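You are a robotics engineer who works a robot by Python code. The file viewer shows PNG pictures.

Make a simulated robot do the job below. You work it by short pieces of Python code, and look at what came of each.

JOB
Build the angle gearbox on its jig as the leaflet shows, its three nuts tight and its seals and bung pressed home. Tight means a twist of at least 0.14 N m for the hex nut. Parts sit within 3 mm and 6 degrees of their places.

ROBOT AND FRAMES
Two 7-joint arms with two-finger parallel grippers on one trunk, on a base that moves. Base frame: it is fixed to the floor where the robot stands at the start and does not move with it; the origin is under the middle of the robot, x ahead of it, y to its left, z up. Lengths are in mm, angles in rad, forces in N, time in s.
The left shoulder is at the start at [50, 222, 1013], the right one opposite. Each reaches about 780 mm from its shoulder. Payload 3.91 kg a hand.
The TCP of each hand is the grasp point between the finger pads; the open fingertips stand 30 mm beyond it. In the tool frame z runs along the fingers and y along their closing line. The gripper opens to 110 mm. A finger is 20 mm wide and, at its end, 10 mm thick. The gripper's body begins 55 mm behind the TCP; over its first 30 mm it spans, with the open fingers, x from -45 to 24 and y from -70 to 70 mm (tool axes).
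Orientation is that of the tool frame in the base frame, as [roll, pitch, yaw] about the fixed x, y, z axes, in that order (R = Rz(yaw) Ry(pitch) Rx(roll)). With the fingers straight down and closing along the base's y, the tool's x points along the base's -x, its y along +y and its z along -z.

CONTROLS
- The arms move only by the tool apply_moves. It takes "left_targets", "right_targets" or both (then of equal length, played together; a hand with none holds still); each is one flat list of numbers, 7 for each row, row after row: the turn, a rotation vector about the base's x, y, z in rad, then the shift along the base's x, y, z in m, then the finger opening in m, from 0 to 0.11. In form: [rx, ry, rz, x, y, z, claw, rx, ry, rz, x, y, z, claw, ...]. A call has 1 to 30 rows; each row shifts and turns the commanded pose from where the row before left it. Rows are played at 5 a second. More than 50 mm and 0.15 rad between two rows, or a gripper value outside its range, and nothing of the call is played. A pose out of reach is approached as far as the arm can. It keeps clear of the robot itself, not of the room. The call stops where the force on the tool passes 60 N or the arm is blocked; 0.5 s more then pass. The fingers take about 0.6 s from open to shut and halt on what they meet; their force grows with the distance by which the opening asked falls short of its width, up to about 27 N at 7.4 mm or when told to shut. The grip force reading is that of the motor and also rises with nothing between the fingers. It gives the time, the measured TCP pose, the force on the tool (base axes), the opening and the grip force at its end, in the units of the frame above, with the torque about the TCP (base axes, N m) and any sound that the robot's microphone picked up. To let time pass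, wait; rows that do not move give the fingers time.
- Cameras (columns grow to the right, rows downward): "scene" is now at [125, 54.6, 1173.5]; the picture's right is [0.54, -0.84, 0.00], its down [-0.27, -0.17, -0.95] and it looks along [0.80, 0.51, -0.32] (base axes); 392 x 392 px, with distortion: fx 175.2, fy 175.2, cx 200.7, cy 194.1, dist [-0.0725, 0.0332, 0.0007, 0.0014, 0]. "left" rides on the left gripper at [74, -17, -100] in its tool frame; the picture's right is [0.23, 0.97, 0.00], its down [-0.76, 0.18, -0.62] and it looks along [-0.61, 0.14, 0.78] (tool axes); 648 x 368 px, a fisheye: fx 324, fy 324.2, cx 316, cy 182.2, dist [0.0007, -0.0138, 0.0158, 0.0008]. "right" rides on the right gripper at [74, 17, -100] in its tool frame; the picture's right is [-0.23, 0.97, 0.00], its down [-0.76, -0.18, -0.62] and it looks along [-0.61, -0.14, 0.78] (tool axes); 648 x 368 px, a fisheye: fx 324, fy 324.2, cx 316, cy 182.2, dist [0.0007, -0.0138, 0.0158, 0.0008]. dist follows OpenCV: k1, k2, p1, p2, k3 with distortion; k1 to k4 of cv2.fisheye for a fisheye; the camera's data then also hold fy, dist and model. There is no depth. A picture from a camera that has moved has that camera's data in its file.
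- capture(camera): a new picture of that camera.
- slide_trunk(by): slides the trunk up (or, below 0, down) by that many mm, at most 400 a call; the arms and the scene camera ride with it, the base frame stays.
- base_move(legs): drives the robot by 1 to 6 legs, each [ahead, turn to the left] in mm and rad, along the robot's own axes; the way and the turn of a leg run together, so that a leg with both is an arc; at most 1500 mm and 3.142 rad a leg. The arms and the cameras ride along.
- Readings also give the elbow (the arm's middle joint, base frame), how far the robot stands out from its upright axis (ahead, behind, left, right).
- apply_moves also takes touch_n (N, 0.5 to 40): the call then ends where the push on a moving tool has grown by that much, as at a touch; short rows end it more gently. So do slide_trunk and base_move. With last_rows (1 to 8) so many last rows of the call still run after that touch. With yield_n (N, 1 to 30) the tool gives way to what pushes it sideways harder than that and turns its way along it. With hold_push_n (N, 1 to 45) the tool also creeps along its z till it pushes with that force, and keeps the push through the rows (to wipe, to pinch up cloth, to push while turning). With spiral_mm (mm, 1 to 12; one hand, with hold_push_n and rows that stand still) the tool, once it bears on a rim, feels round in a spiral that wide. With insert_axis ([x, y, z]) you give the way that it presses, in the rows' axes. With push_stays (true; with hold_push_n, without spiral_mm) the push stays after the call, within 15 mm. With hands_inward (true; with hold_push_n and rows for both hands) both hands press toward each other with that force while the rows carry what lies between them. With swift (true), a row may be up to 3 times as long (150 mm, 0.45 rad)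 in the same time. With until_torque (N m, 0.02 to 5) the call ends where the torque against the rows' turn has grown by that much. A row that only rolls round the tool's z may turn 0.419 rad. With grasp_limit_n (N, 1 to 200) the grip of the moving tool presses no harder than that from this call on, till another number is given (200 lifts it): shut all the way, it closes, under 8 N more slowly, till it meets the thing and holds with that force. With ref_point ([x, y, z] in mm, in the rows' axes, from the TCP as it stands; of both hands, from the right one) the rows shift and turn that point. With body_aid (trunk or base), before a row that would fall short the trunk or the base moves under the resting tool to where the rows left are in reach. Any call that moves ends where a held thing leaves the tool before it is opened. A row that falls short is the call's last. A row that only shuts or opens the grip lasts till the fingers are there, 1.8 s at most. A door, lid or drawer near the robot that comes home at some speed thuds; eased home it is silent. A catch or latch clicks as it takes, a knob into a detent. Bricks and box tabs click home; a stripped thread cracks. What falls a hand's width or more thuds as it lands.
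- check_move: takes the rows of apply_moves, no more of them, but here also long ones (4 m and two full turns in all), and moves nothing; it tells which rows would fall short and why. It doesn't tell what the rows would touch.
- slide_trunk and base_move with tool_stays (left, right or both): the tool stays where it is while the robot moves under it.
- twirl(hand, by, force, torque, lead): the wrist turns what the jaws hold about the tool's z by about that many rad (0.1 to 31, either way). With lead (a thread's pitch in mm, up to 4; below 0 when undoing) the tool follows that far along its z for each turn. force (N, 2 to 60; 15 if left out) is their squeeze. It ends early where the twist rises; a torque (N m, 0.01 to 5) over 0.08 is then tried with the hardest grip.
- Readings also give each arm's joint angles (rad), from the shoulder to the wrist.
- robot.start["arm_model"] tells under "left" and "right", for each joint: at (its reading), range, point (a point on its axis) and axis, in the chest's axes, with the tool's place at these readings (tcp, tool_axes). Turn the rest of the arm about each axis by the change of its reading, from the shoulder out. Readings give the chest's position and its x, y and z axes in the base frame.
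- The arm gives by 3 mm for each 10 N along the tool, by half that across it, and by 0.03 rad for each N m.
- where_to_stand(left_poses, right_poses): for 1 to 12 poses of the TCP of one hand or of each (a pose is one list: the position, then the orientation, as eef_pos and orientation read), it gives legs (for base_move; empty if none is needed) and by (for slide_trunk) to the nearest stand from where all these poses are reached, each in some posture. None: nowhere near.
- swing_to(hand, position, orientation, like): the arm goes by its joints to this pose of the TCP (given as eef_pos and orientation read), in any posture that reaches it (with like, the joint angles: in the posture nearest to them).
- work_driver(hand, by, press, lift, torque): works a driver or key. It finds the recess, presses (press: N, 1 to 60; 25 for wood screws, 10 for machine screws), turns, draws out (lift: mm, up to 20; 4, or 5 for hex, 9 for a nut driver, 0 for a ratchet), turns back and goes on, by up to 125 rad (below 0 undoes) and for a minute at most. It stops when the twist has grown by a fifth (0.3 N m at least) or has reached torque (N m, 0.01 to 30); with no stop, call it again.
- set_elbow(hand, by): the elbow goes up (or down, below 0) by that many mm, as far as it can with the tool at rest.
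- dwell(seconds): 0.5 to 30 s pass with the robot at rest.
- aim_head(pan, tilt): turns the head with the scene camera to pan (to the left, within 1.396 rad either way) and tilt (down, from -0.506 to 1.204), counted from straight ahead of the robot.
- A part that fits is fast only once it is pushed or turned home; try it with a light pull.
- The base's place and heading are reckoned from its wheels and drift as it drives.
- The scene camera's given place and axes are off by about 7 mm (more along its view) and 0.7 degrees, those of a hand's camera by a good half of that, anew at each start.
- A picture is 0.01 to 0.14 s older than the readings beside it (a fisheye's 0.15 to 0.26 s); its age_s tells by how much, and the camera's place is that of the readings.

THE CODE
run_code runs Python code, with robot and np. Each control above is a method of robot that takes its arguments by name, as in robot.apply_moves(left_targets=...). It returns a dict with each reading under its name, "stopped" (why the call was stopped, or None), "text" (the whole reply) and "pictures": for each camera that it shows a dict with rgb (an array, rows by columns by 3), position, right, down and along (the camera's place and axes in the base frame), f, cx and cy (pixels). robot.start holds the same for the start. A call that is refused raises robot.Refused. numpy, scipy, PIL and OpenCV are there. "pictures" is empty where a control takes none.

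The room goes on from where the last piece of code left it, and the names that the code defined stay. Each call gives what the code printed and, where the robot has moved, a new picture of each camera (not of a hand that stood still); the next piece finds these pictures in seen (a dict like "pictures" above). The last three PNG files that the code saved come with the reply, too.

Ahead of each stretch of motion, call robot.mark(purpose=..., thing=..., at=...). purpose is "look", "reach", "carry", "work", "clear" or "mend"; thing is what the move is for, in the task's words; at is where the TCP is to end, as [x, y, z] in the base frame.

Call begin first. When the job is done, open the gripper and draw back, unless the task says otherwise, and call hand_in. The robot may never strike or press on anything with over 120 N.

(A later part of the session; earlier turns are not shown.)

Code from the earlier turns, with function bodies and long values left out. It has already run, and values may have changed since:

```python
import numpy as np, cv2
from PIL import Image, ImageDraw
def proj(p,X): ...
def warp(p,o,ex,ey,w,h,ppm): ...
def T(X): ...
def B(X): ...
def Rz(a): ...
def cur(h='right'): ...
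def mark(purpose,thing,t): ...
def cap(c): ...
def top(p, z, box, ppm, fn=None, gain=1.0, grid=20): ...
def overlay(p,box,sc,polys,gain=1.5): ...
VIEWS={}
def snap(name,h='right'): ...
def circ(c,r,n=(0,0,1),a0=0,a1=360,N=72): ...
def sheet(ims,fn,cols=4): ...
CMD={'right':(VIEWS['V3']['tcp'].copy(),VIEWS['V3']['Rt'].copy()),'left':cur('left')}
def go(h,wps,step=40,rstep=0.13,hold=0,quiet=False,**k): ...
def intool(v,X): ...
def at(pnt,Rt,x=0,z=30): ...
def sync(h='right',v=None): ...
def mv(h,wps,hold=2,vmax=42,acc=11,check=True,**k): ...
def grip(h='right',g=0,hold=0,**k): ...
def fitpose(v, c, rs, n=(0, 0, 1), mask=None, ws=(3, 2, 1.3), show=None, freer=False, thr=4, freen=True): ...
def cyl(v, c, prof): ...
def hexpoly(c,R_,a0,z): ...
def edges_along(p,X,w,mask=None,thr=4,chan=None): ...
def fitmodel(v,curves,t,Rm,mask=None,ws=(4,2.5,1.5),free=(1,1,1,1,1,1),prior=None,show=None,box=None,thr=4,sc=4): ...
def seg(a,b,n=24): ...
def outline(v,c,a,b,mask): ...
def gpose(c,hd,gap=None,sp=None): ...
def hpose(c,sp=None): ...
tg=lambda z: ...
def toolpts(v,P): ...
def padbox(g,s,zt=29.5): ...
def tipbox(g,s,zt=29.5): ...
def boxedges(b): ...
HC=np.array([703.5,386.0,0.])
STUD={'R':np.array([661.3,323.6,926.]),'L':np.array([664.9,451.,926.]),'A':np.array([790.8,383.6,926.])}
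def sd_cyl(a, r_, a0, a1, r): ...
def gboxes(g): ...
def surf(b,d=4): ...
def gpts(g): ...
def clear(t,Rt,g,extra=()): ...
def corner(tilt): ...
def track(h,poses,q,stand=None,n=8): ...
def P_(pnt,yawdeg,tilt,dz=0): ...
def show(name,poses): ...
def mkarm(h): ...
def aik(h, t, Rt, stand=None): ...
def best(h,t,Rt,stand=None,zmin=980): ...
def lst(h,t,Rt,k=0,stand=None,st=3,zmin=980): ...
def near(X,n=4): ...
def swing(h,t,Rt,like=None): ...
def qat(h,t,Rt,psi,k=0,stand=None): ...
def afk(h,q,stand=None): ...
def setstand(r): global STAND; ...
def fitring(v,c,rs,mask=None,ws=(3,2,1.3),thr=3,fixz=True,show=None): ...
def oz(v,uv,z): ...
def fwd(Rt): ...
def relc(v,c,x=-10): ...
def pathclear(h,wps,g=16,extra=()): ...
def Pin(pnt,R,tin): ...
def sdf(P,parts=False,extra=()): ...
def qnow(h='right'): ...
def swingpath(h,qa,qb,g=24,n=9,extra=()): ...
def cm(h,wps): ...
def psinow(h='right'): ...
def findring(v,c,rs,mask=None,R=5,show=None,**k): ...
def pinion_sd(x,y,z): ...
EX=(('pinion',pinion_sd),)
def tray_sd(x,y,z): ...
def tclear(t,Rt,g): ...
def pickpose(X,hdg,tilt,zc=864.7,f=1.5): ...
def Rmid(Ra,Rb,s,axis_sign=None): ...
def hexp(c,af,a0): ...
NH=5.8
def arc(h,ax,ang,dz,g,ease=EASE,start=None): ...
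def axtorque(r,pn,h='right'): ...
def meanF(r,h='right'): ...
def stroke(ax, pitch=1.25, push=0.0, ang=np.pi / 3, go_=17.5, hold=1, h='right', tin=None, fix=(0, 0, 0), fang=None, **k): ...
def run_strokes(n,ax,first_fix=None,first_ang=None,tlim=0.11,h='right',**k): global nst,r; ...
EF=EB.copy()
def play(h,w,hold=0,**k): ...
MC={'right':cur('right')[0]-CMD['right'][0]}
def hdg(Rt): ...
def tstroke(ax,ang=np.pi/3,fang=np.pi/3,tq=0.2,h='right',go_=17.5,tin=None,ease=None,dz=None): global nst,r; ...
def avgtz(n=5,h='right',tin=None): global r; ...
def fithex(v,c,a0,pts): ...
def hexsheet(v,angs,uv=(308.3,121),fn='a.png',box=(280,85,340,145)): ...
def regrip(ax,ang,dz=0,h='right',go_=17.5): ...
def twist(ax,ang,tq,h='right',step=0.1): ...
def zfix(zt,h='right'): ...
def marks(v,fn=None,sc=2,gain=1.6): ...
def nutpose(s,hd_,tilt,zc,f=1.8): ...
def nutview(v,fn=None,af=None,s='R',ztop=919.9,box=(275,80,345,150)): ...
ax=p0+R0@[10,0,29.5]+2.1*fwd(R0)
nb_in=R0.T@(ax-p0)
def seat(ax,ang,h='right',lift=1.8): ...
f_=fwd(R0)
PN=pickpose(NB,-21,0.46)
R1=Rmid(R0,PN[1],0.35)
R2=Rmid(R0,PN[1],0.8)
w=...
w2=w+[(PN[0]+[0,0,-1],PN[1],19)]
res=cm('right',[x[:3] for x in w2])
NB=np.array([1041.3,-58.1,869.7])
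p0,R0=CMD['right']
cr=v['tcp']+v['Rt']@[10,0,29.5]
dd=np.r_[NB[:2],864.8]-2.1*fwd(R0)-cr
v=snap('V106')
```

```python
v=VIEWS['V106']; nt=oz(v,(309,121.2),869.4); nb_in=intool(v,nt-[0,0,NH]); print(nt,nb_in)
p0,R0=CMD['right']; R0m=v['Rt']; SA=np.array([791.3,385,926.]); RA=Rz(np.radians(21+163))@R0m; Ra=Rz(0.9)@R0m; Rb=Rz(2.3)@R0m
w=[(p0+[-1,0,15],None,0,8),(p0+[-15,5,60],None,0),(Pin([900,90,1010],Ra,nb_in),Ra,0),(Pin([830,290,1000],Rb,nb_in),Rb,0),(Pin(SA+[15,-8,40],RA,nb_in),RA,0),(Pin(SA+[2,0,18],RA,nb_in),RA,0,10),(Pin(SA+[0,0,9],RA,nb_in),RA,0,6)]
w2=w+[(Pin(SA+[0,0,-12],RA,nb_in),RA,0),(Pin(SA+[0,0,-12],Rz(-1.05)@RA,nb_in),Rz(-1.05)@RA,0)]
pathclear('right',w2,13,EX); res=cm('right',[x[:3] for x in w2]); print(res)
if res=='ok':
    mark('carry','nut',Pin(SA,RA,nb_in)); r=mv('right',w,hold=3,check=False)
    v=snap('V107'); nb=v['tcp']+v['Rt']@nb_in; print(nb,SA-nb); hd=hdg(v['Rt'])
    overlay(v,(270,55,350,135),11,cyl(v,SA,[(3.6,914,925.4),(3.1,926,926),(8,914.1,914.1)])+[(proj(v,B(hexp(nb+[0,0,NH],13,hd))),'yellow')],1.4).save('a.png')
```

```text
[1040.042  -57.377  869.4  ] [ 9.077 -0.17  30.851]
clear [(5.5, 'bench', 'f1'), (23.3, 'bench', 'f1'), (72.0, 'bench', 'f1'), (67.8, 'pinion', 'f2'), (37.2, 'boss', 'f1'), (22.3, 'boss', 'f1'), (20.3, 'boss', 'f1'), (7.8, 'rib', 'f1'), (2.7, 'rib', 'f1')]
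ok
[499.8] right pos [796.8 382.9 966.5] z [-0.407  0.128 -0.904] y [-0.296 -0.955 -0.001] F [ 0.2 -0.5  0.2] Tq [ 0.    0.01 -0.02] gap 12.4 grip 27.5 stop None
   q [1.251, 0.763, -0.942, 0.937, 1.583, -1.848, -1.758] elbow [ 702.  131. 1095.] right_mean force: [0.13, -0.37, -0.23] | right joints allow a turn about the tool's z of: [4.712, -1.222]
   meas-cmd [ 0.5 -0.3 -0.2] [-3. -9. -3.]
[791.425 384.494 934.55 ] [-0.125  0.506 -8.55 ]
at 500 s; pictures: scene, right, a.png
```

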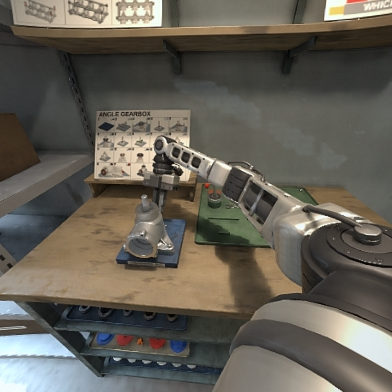

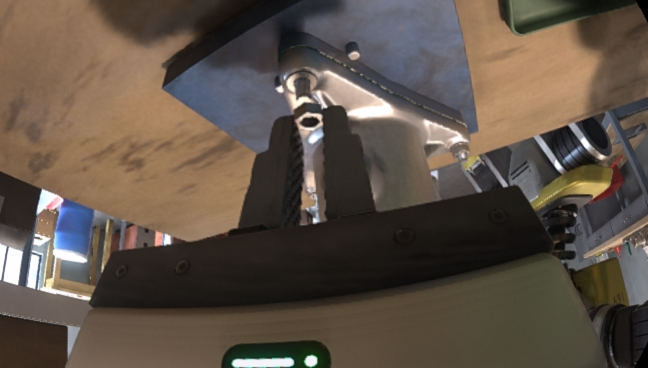

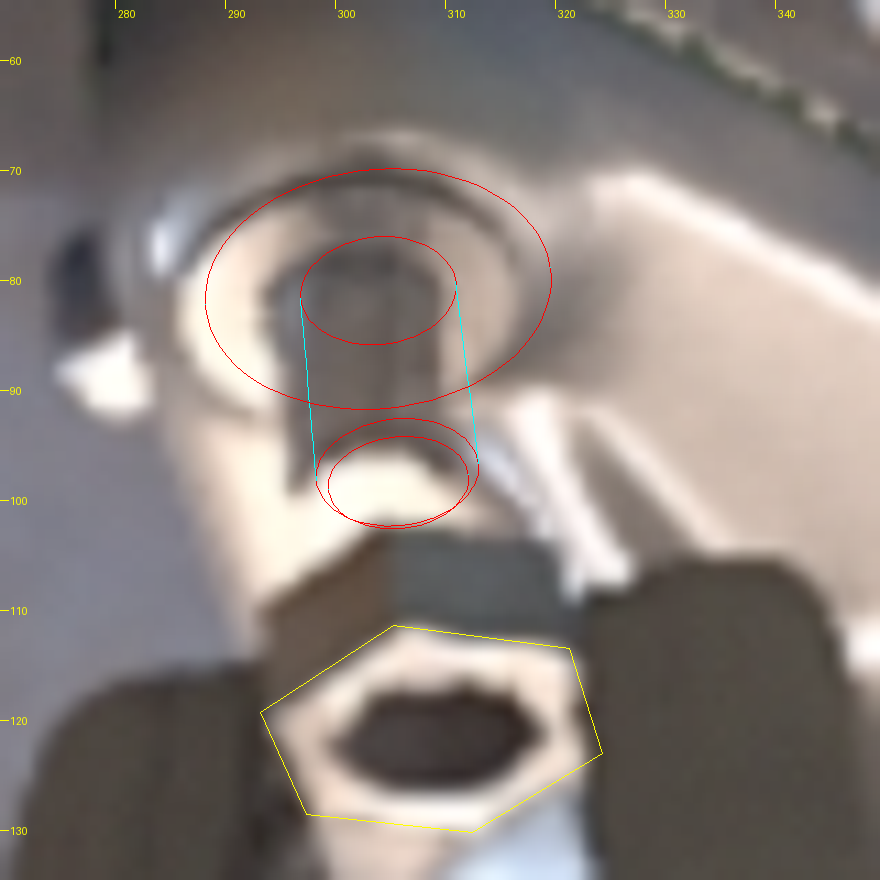

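```python
v=VIEWS['V107']; st=oz(v,(303.3,99.9),926); print(st,oz(v,(301.4,82.3),914.1)); nb=v['tcp']+v['Rt']@nb_in
p0,R0=CMD['right']; s_=np.r_[(st-nb)[:2],0]; MC['right']=v['tcp']-p0
mark('work','nut',p0+[0,0,-16])
r=go('right',[(p0+s_+[0,0,-4],None,0),(p0+s_+[0,0,-19],None,0)],step=2,touch_n=3.5)
v=snap('V108'); nb=v['tcp']+v['Rt']@nb_in; print(nb,v['tcp']+v['Rt']@[10,0,29.5])
overlay(v,(270,65,350,145),11,[(proj(v,B(hexp(nb+[0,0,NH],13,hdg(v['Rt'])))),'yellow')],1.4).save('a.png')
```

```text
[791.058 386.512 926.   ] [791.315 386.472 914.1  ]
[502.5] right pos [795.7 385.3 951.2] z [-0.408  0.13  -0.903] y [-0.297 -0.955 -0.003] F [-0.4 -0.4  0.1] Tq [0.07 0.06 0.  ] gap 12.4 grip 27.3 stop stopped in row 11 (right hand): the force on the tool changed by as much as was asked; the commanded pose now lies on the row's line, as far along as the tool got
   q [1.223, 0.752, -0.942, 0.925, 1.574, -1.819, -1.775] elbow [ 697.  136. 1087.] right joints allow a turn about the tool's z of: [4.712, -1.222] | stopped in row 11 (right hand): the force on the tool changed by as much as was asked; the commanded pose now lies on the row's line, as far along as the tool got
   meas-cmd [0. 0. 0.] [0. 0. 0.]
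[790.379 387.528 918.754] [791.677 386.942 919.578]
at 502 s; pictures: scene, right, a.png
```

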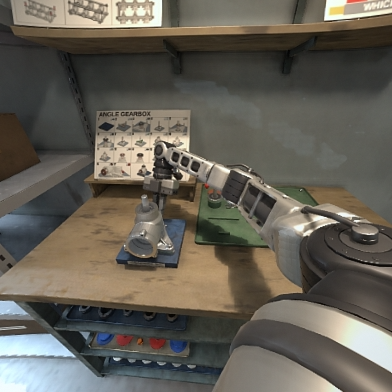

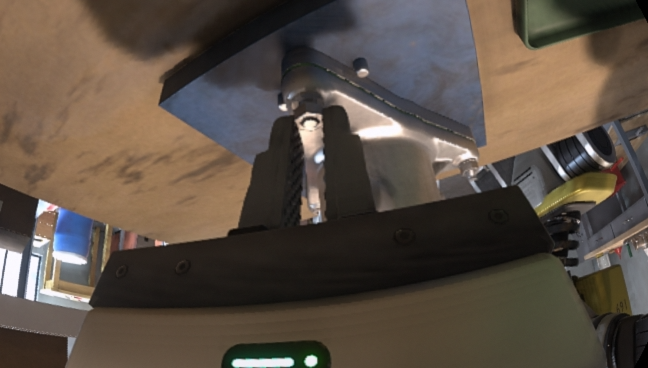

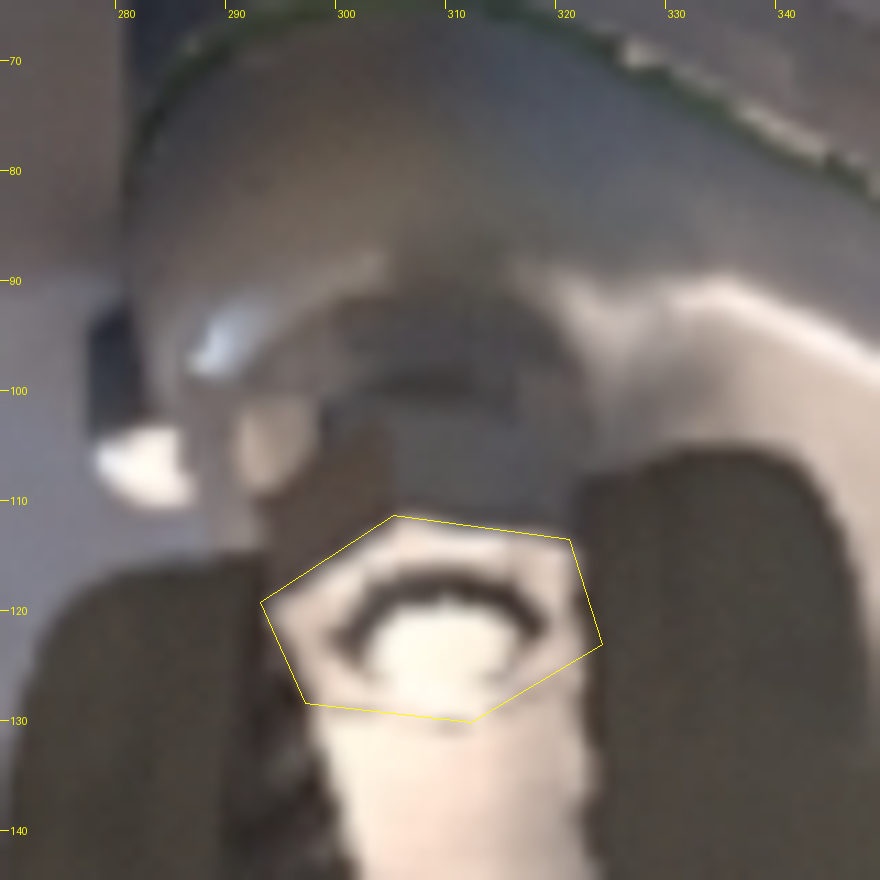

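```python
v=VIEWS['V108']; CMD['right']=(v['tcp'].copy(),CMD['right'][1]); MC['right']=np.zeros(3); STUD['A']=np.array([791.0,386.7,926.])
p0,R0=CMD['right']; ax=p0+R0@nb_in; ZREF=v['tcp'][2]-0.2; nst=1
r=play('right',[(p0+[0,0,-1.0],R0,0)]+arc('right',ax,-np.pi/3,-0.3,0,EF,start=(p0+[0,0,-1.0],R0)),hold=1)
t,Rt=cur('right'); print(axtorque(r,t+Rt@nb_in),t-CMD['right'][0],r['stopped'])
r,tz=stroke(ax,push=0.7,fix=(0,0,0.3)); nst+=1
run_strokes(9,ax)
v=snap('V109'); print(v['tcp']+v['Rt']@nb_in,r['chest position'])
overlay(v,(270,65,350,145),11,[(proj(v,B(hexp(v['tcp']+v['Rt']@nb_in+[0,0,NH],13,hdg(v['Rt'])))),'yellow')],1.4).save('a.png')
```

```text
(array([-1.515, -3.058,  0.9  ]), np.float64(0.019706111241920406)) [ 1.552 -1.093  1.585] None
[509.5] m-c [ 1.5 -1.1  1.2] F [ 0.  -3.5 -0.3] tz 0.038 gap 12.4 grip 27.7 dyaw -2  
[514.7] m-c [ 0.4 -1.2 -0.2] F [-1.3 -3.3 -0.2] tz 0.001 gap 12.4 grip 27.1 dyaw -4  
[519.6] m-c [ 0.8 -1.4  0.8] F [-3.9 -3.7  0.5] tz 0.027 gap 12.3 grip 27.1 dyaw 3  
[524.9] m-c [ 1.2 -0.9  0. ] F [-3.8 -3.4 -0.1] tz 0.018 gap 12.4 grip 27.0 dyaw 0  
[530.2] m-c [ 1.2 -1.4  0.3] F [-2.3 -3.3 -0.4] tz 0.016 gap 12.4 grip 26.9 dyaw -6  
[535.2] m-c [ 1.4 -1.6  0.5] F [-3.7 -5.   0. ] tz 0.037 gap 12.4 grip 27.0 dyaw 7  
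[540.9] m-c [ 1.  -0.8  1.4] F [-3.4 -4.9  0.5] tz -0.001 gap 12.3 grip 27.4 dyaw 0  
[546.2] m-c [ 2.1 -1.3  2.1] F [-3.4 -4.1  1.3] tz 0.030 gap 12.4 grip 27.5 dyaw 5  
[551.2] m-c [ 1.6 -2.5  2. ] F [ -4.5 -10.6   0.5] tz 0.040 gap 12.4 grip 27.4 dyaw 4  
[557.0] m-c [ 0.1 -1.2  2.7] F [-3.6 -7.7  1.3] tz 0.026 gap 12.4 grip 26.7 dyaw 6  
[791.278 386.066 917.163] [130.6, 233.7, 1159.0]
at 557 s; pictures: scene, right, a.png
```

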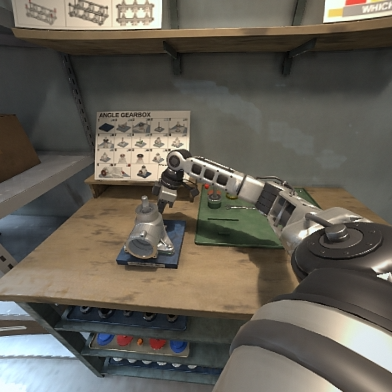

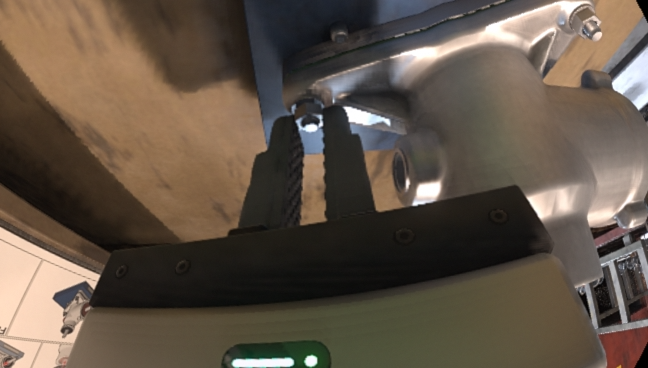

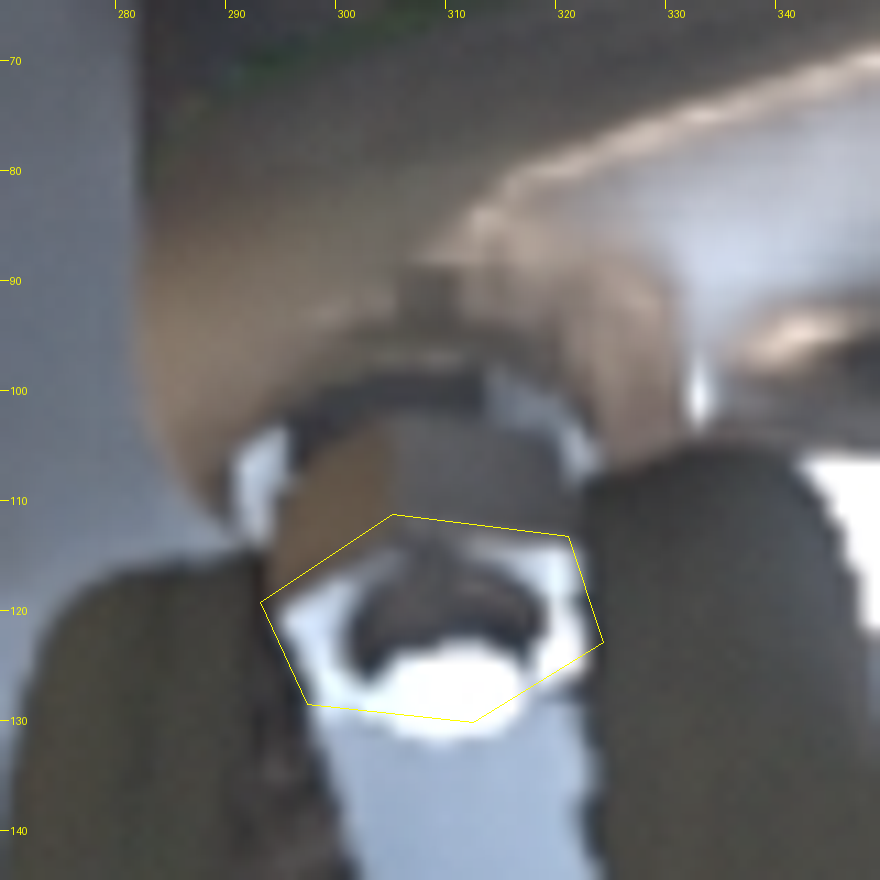

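```python
dl=np.array([-0.5,-1.1,0]); ax=ax+Rz(-np.pi/3)@dl
run_strokes(10,ax,first_fix=dl)
v=snap('V110'); print(v['tcp']+v['Rt']@nb_in,r['chest position'],nst)
overlay(v,(270,65,350,145),11,[(proj(v,B(hexp(v['tcp']+v['Rt']@nb_in+[0,0,NH],13,hdg(v['Rt'])))),'yellow')],1.4).save('a.png')
```

```text
[562.4] m-c [ 1.  -1.4  2.9] F [-3.5 -5.9 -0.6] tz 0.037 gap 12.4 grip 26.7 dyaw 7  
[567.7] m-c [ 0.8 -0.9  3.6] F [-1.1 -4.4 -0.6] tz 0.011 gap 12.4 grip 27.5 dyaw 5  
[573.1] m-c [0.5 0.4 4.1] F [-2.8 -3.  -0.2] tz 0.073 gap 12.4 grip 26.9 dyaw 4  
[577.7] m-c [ 0.8 -1.9  3.5] F [-1.7 -5.4  0. ] tz 0.028 gap 12.4 grip 27.4 dyaw 5  
[582.8] m-c [ 0.9 -1.9  3.4] F [-2.2 -3.1 -0.5] tz 0.026 gap 12.4 grip 27.3 dyaw 2  
[587.6] m-c [ 0.8 -2.1  3.5] F [-0.8 -2.4  0.2] tz 0.004 gap 12.4 grip 27.2 dyaw 1  
[592.5] m-c [0.2 1.3 1.5] F [-3.  -3.1  0.4] tz 0.022 gap 12.4 grip 27.0 dyaw 5  
[597.1] m-c [ 1.6 -0.7  3.4] F [-2.3 -6.1 -0.1] tz -0.007 gap 12.4 grip 26.9 dyaw 1  
[602.6] m-c [1.5 0.1 2.7] F [-3.3 -2.9  0.2] tz -0.029 gap 12.4 grip 27.5 dyaw 1  
[608.0] m-c [ 1.4 -1.1  3.5] F [-1.7 -3.8  0.2] tz 0.018 gap 12.4 grip 26.5 dyaw 0  
[791.613 385.779 914.476] [130.5, 234.4, 1156.8] 21
at 608 s; pictures: scene, a.png
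```

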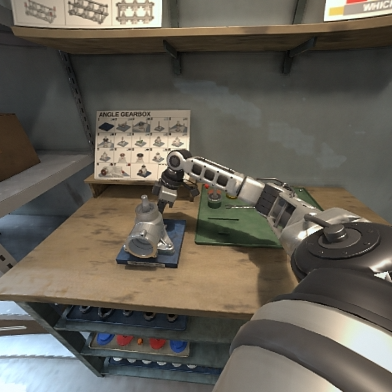

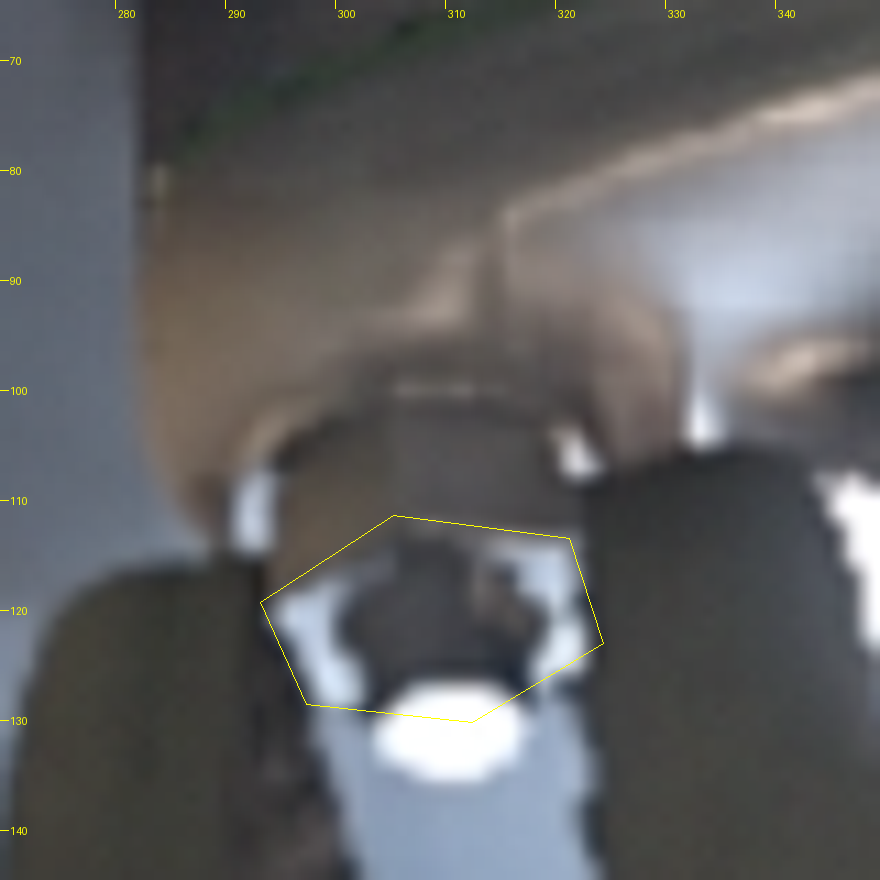

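```python
def steps(ax,angs,h='right',stop=0.2,gstop=13.3):
    global r
    o=[]
    for a in angs:
        n=int(np.ceil(np.radians(a)/0.125)); r=play(h,arc(h,ax,-np.radians(a),0,0,np.linspace(0,1,n+1)[1:]))
        t,Rt=cur(h); F,tz=axtorque(r,t+Rt@nb_in,h); o.append('%.0f:%.2f(g%.1f,F%.0f,%.0f,%.0f)'%(hdg(Rt),tz,r[h+'_finger_gap'],*F))
        if r['stopped'] or tz>stop or r[h+'_finger_gap']>gstop: break
    print('[%.0f]'%r['clock'],' '.join(o),r['stopped'] or '',r.get('sound','')); return tz
def seat(ax,ang,h='right',lift=1.8,press=None,fix=(0,0,0)):
    s=CMD[h]; eb=np.linspace(0,1,int(abs(ang)/0.145)+2)[1:]; press=lift if press is None else press; fix=np.array(fix,float)
    b=[(ax+Rz(ang*e)@(s[0]+fix*e-ax)+[0,0,lift*min(1,3*e)],Rz(ang*e)@s[1],18) for e in eb]; p1,R1,_=b[-1]
    return play(h,[(s[0],s[1],18)]+b+[b[-1],(p1,R1,12.0),(p1+[0,0,-press],R1,12.0),(p1+[0,0,-press],R1,0)])
f_=fwd(CMD['right'][1])
r=seat(ax,np.pi/3,lift=0.5,press=1.8,fix=-0.7*f_+[-0.3,-0.5,0]); ax=ax+Rz(-np.pi/3)@np.array([-0.3,-0.5,0])*0; nb_in=nb_in+CMD['right'][1].T@(0.7*fwd(CMD['right'][1]))
print(meanF(r),r['right_finger_gap'],cur('right')[0]+cur('right')[1]@[10,0,29.5])
tz=steps(ax,[20,20,20])
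for k in range(3):
    if tz>0.1 or r['right_finger_gap']>12.9: break
    r=seat(ax,np.pi/3); tz=steps(ax,[20,20,20])
r=play('right',[(*CMD['right'],0)]); v=snap('V111'); nutview(v).save('a.png')
```

```text
[-1.638 -1.722  4.3  ] 12.4 [794.844 385.915 917.184]
[614] 142:0.02(g12.3,F-2,-2,4) 122:0.07(g12.3,F0,-2,5) 102:0.00(g12.3,F-1,-1,3)  
[621] 142:0.04(g12.4,F-1,-1,4) 122:0.04(g12.4,F0,-3,3) 102:0.14(g12.4,F1,-5,3)
at 621 s; pictures: scene, a.png
```

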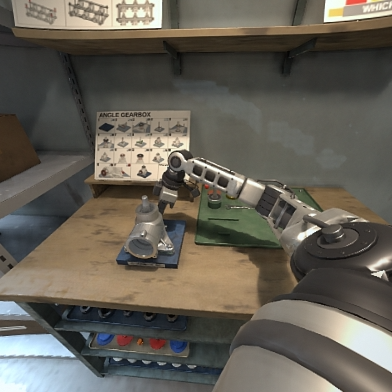

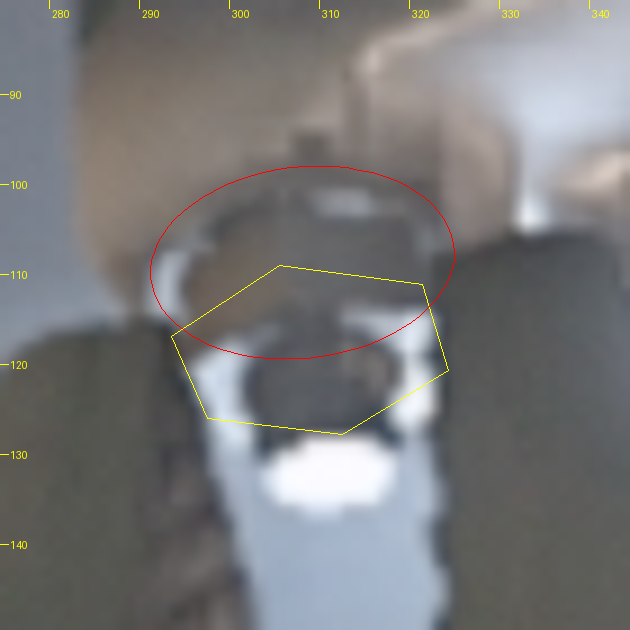

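```python
def seat(ax,ang,h='right',lift=1.8,press=None,fix=(0,0,0)):
    s=CMD[h]; eb=np.linspace(0,1,int(abs(ang)/0.145)+2)[1:]; press=lift if press is None else press; fix=np.array(fix,float)
    b=[(ax+Rz(ang*e)@(s[0]+fix*e-ax)+[0,0,lift*min(1,3*e)],Rz(ang*e)@s[1],18) for e in eb]; p1,R1,_=b[-1]
    return play(h,[(s[0],s[1],18)]+b+[b[-1],(p1,R1,13.5),(p1+[0,0,-press],R1,13.5),(p1+[0,0,-press],R1,13.5),(p1+[0,0,-press],R1,0)])
r=seat(ax,np.radians(61),lift=0.5,press=2.0); t,Rt=cur('right'); print(axtorque(r,t+Rt@nb_in),r['right_finger_gap'],t+Rt@[10,0,29.5],hdg(Rt))
v=snap('V112')
tz=steps(ax,[8]*7,stop=0.3,gstop=13.6)
r=play('right',[(*CMD['right'],0)]); v=snap('V113'); sheet([nutview(VIEWS['V112']),nutview(v)],'a.png',2)
```

```text
(array([-0.686, -2.309,  1.5  ]), np.float64(-0.02378927041595731)) 12.4 [795.666 386.112 915.561] 163.80159613677424
[631] 156:0.10(g12.4,F1,-4,1) 148:0.16(g12.4,F-0,-5,1) 139:0.16(g12.4,F-0,-2,2) 132:0.16(g12.4,F1,-3,3) 123:0.17(g12.4,F0,-5,4) 115:0.14(g12.7,F1,-2,4) 108:0.20(g13.7,F-0,-1,2)
at 631 s; pictures: scene, right, a.png
```

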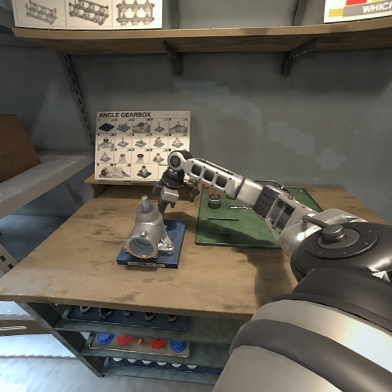

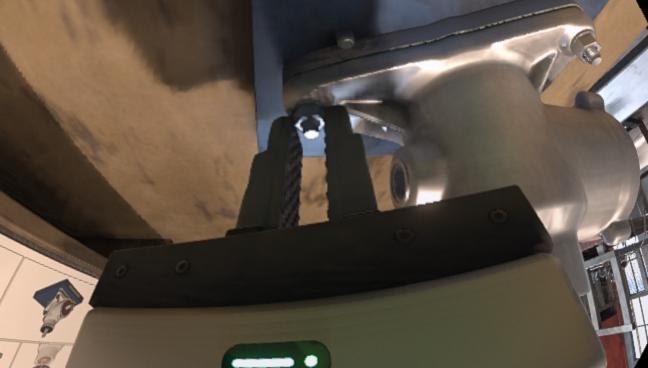

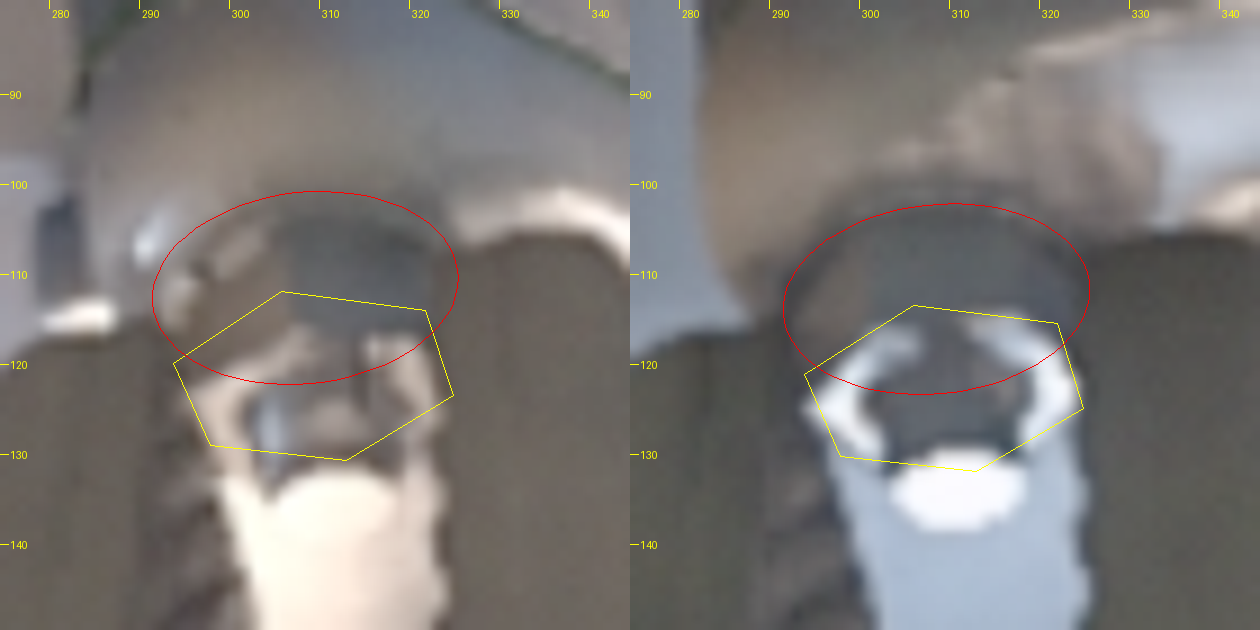

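```python
def planeview(v,o,e1,e2,w,h,ppm,gain=1.6):
    a=warp(v,B(o),B(e1),B(e2),w,h,ppm); a=(255*(a/255.)**(1/gain)).astype(np.uint8); return Image.fromarray(a)
STUD['A']=np.array([791.5,386.0,926.]); STUD['R']=np.array([663.5,320.9,926.])
def ribview(n,s,axis,old=False):
    v=VIEWS[n]; S_={'R':np.array([661.1,323.4,0]),'A':np.array([790.6,384.4,0]),'L':np.array([664.5,451.1,0])}[s] if old else STUD[s]
    e=np.r_[axis[:2]-S_[:2],0]; e/=np.linalg.norm(e); o=np.r_[S_[:2],945]-12*e
    im=planeview(v,o,e,[0,0,-1],66,45,9); d=ImageDraw.Draw(im)
    for a in range(-10,55,5): d.line([(a+12)*9,0,(a+12)*9,8],fill='yellow'); d.text(((a+12)*9+2,8),str(a),fill='yellow')
    for z in range(905,945,5): d.line([0,(945-z)*9,8,(945-z)*9],fill='yellow'); d.text((10,(945-z)*9-5),str(z),fill='yellow')
    d.text((300,380),n+s,fill='cyan'); return im
A2=np.array([704.3,385.2,0])
sheet([ribview('V109','A',A2),ribview('V113','A',A2),ribview('V107','R',A2),ribview('V113','R',A2),ribview('V84','A',HC,True),ribview('V83','A',HC,True)],'a.png',3)
```

```text
at 631 s; pictures: a.png
```

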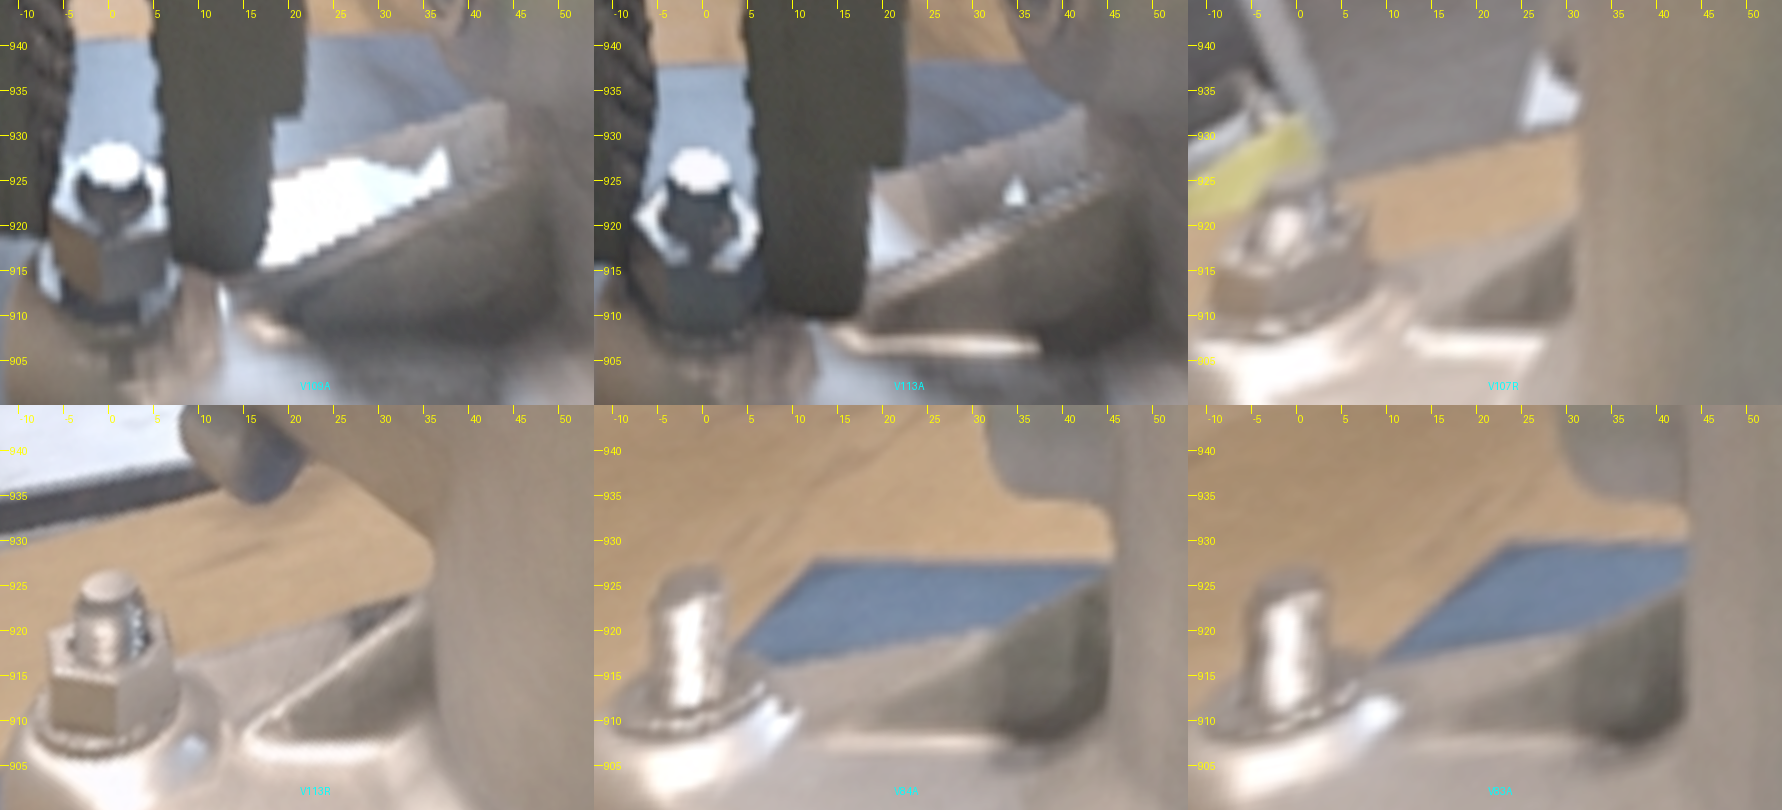

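```python
RIB=(909.7,926.5); HC=np.array([704.3,385.3,0.]); HD=0.008; RH=Rz(HD); STUD['L']=np.array([663.0,448.6,926.])
for tilt in(0.25,0.3,0.36,0.45,0.53):
    print(tilt,' '.join('%d:%.0f%s/%.0f'%(h_,*[(c[0],c[1][0]) for c in [clear(*nutpose('R',h_,tilt,914.1,2.6),14)]][0],clear(*nutpose('R',h_,tilt,915,2.6),18)[0]) for h_ in range(48,130,10)))
```

```text
0.25 48:-1p/-2 58:2p/1 68:5p/4 78:4r/5 88:3r/4 98:2r/2 108:2r/1 118:-3n/-3 128:-12n/-12
0.3 48:0p/-1 58:3p/2 68:6p/5 78:5r/6 88:4r/5 98:2r/3 108:2r/2 118:2n/2 128:-8n/-8
0.36 48:2p/0 58:4p/3 68:7r/7 78:6r/7 88:5r/6 98:4r/4 108:3r/3 118:4r/3 128:-3n/-3
0.45 48:4p/2 58:7p/5 68:9r/8 78:8r/8 88:7r/8 98:5r/6 108:5r/5 118:4r/4 128:4r/3
0.53 48:5p/4 58:9p/7 68:10l/8 78:10r/8 88:8r/9 98:7r/7 108:6r/6 118:5r/5 128:4r/4
at 631 s; pictures: none, as the robot has not moved
```

```python
p0,R0=CMD['right']; f_=fwd(R0); CMD['right']=(p0,R0); print(cur('right')[0]-p0); off=VIEWS['V113']['tcp']-p0
t1,Rn=nutpose('R',108.5,0.33,914.1,3.0)
w=[(p0+[0,0,14]-2*f_,None,19),(p0+[0,0,30]-45*f_,None,19),(t1+[45,-50,32]-off,Rn,19),(t1+[6,-18,22]-off,Rn,19),(t1+[0,-1,10]-off,Rn,18,8),(t1+[0,0,4]-off,Rn,18,4)]
pathclear('right',[(x[0]+off,x[1]) for x in w],19); res=cm('right',[x[:3] for x in w]); print(res)
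if res=='ok':
    mark('clear','nut',w[1][0]); r=go('right',[(None,None,19)],quiet=True)
    mark('reach','nut',t1); r=mv('right',w,hold=3,check=False,vmax=25,acc=8)
    v=snap('V114'); print(v['tcp']+v['Rt']@[10,0,29.5],hdg(v['Rt']))
    c=np.r_[STUD['R'][:2],919.9]
    overlay(v,(275,75,345,145),10,[(proj(v,B(hexp(c,13,108))),'yellow'),(proj(v,B(circ(c+[0,0,6.1],3.1))),'red')],1.8).save('a.png')
```

```text
[2.28  0.343 4.39 ]
clear [(0.1, 'rib', 'f1'), (14.3, 'boss', 'f3'), (30.6, 'boss', 'f1'), (20.8, 'port', 'f2'), (7.6, 'port', 'f2'), (5.3, 'rib', 'f2')]
ok
[635.9] right pos [664.8 317.1 949.8] z [-0.105  0.31  -0.945] y [-0.949 -0.317  0.002] F [-0.5 -1.  -0.4] Tq [0.01 0.01 0.02] gap 18.6 grip 0.0 stop None
   q [0.642, 1.197, -0.583, 2.094, 1.44, -1.475, -0.251] elbow [ 684.  -27. 1068.] right_mean force: [-0.21, 0.31, -0.47] | right joints allow a turn about the tool's z of: [3.316, -2.618]
   meas-cmd [ 2.6 -0.5  5.3] [ 3.  3. -1.]
[664.218 318.172 917.08 ] 108.5689756090754
at 636 s; pictures: scene, right, a.png
```

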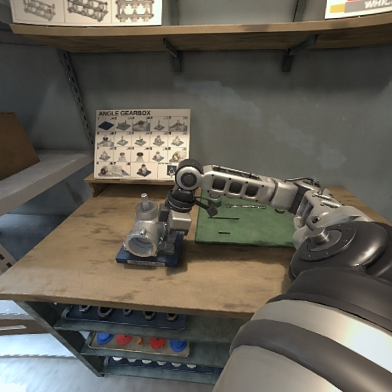

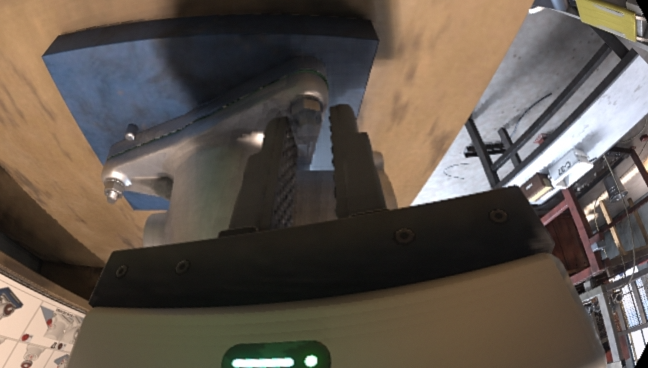

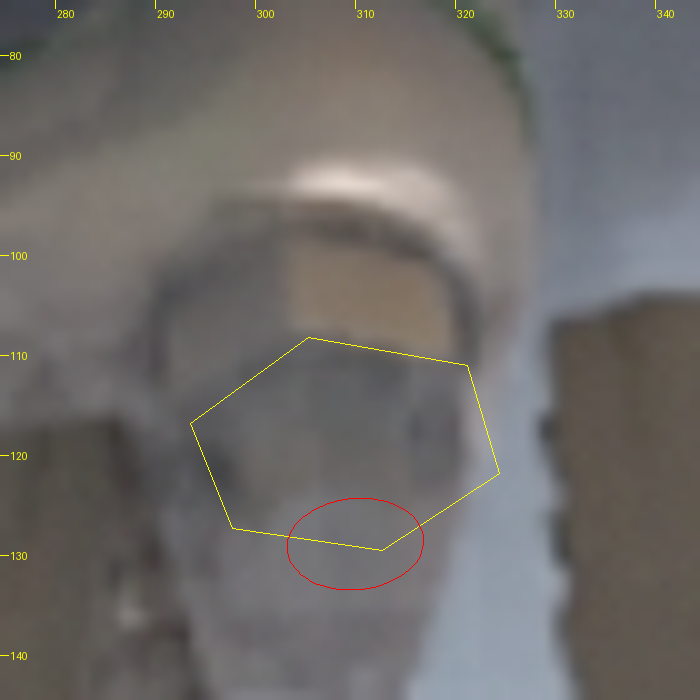

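```python
p0,R0=CMD['right']; p1=p0-0.7*R0[:,1]-0.2*fwd(R0); MC['right']=v['tcp']-p0
mark('work','nut',p1+MC['right'])
r=play('right',[(p1+[0,0,-1],R0,13.5),(p1+[0,0,-2.8],R0,13.5),(p1+[0,0,-4.1],R0,13.5),(p1+[0,0,-4.1],R0,13.5),(p1+[0,0,-4.1],R0,0)])
p0=CMD['right'][0]; ax=p0+R0@[10,0,29.5]+3.0*fwd(R0); nb_in=R0.T@(ax-p0)
t,Rt=cur('right'); print(axtorque(r,t+Rt@nb_in),r['right_finger_gap'],t+Rt@[10,0,29.5],hdg(Rt)); v=snap('V115')
tz=steps(ax,[8]*6,stop=0.3,gstop=13.4)
r=play('right',[(*CMD['right'],0)]); v=snap('V116'); sheet([nutview(VIEWS['V115']),nutview(v)],'a.png',2)
```

```text
(array([-0.073, -0.186,  2.4  ]), np.float64(-0.10041641962155923)) 12.3 [664.277 318.892 913.652] 108.21999185472136
[641] 100:0.22(g12.4,F-1,1,3) 93:0.16(g12.8,F-1,2,2) 85:0.20(g13.1,F-1,6,2) 77:0.26(g13.9,F2,5,4)
at 641 s; pictures: scene, right, a.png
```

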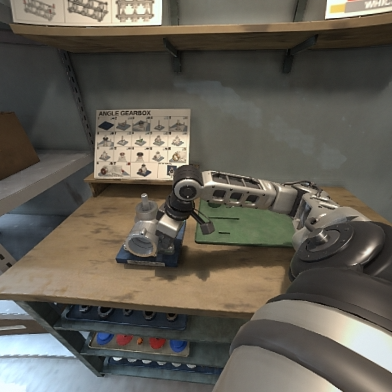

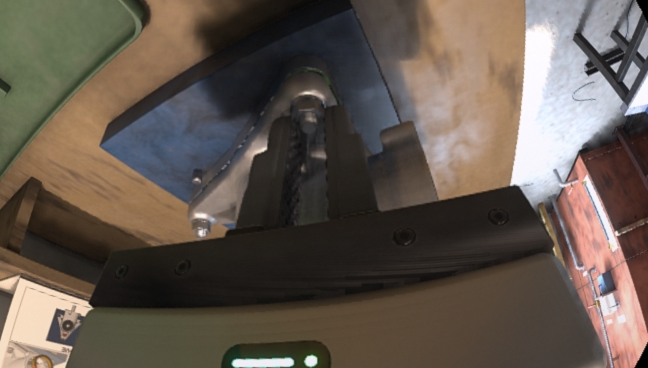

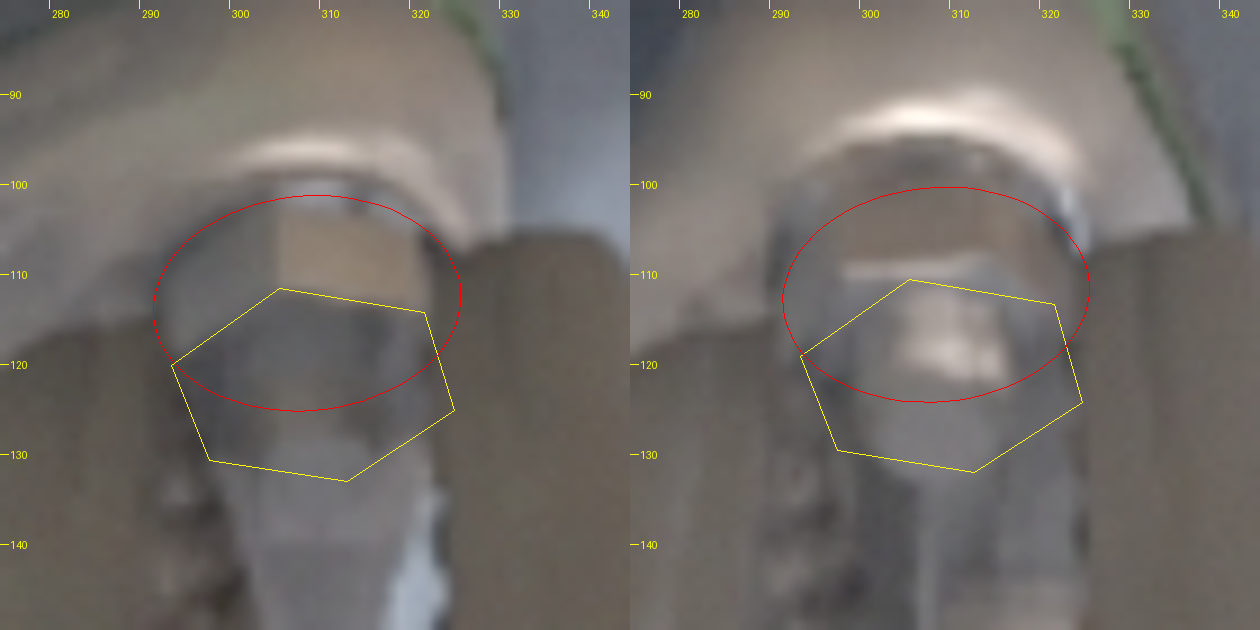

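```python
ims=[]
for n,z in[('V57',864),('V57',871),('V60',871),('V68',871)]:
    box=(1070,1135,-280,-215) if n!='V68' else (700,765,-280,-215)
    im=top(VIEWS[n],z,box,10,None,1.5,5); ImageDraw.Draw(im).text((300,620),n+' %g'%z,fill='cyan'); ims.append(im)
sheet(ims,'a.png',2); print(T(VIEWS['V57']['position']),T(VIEWS['V68']['position']))
```

```text
[1053.828 -134.919 1081.01 ] [ 742.59  -196.162 1037.671]
at 641 s; pictures: a.png
```

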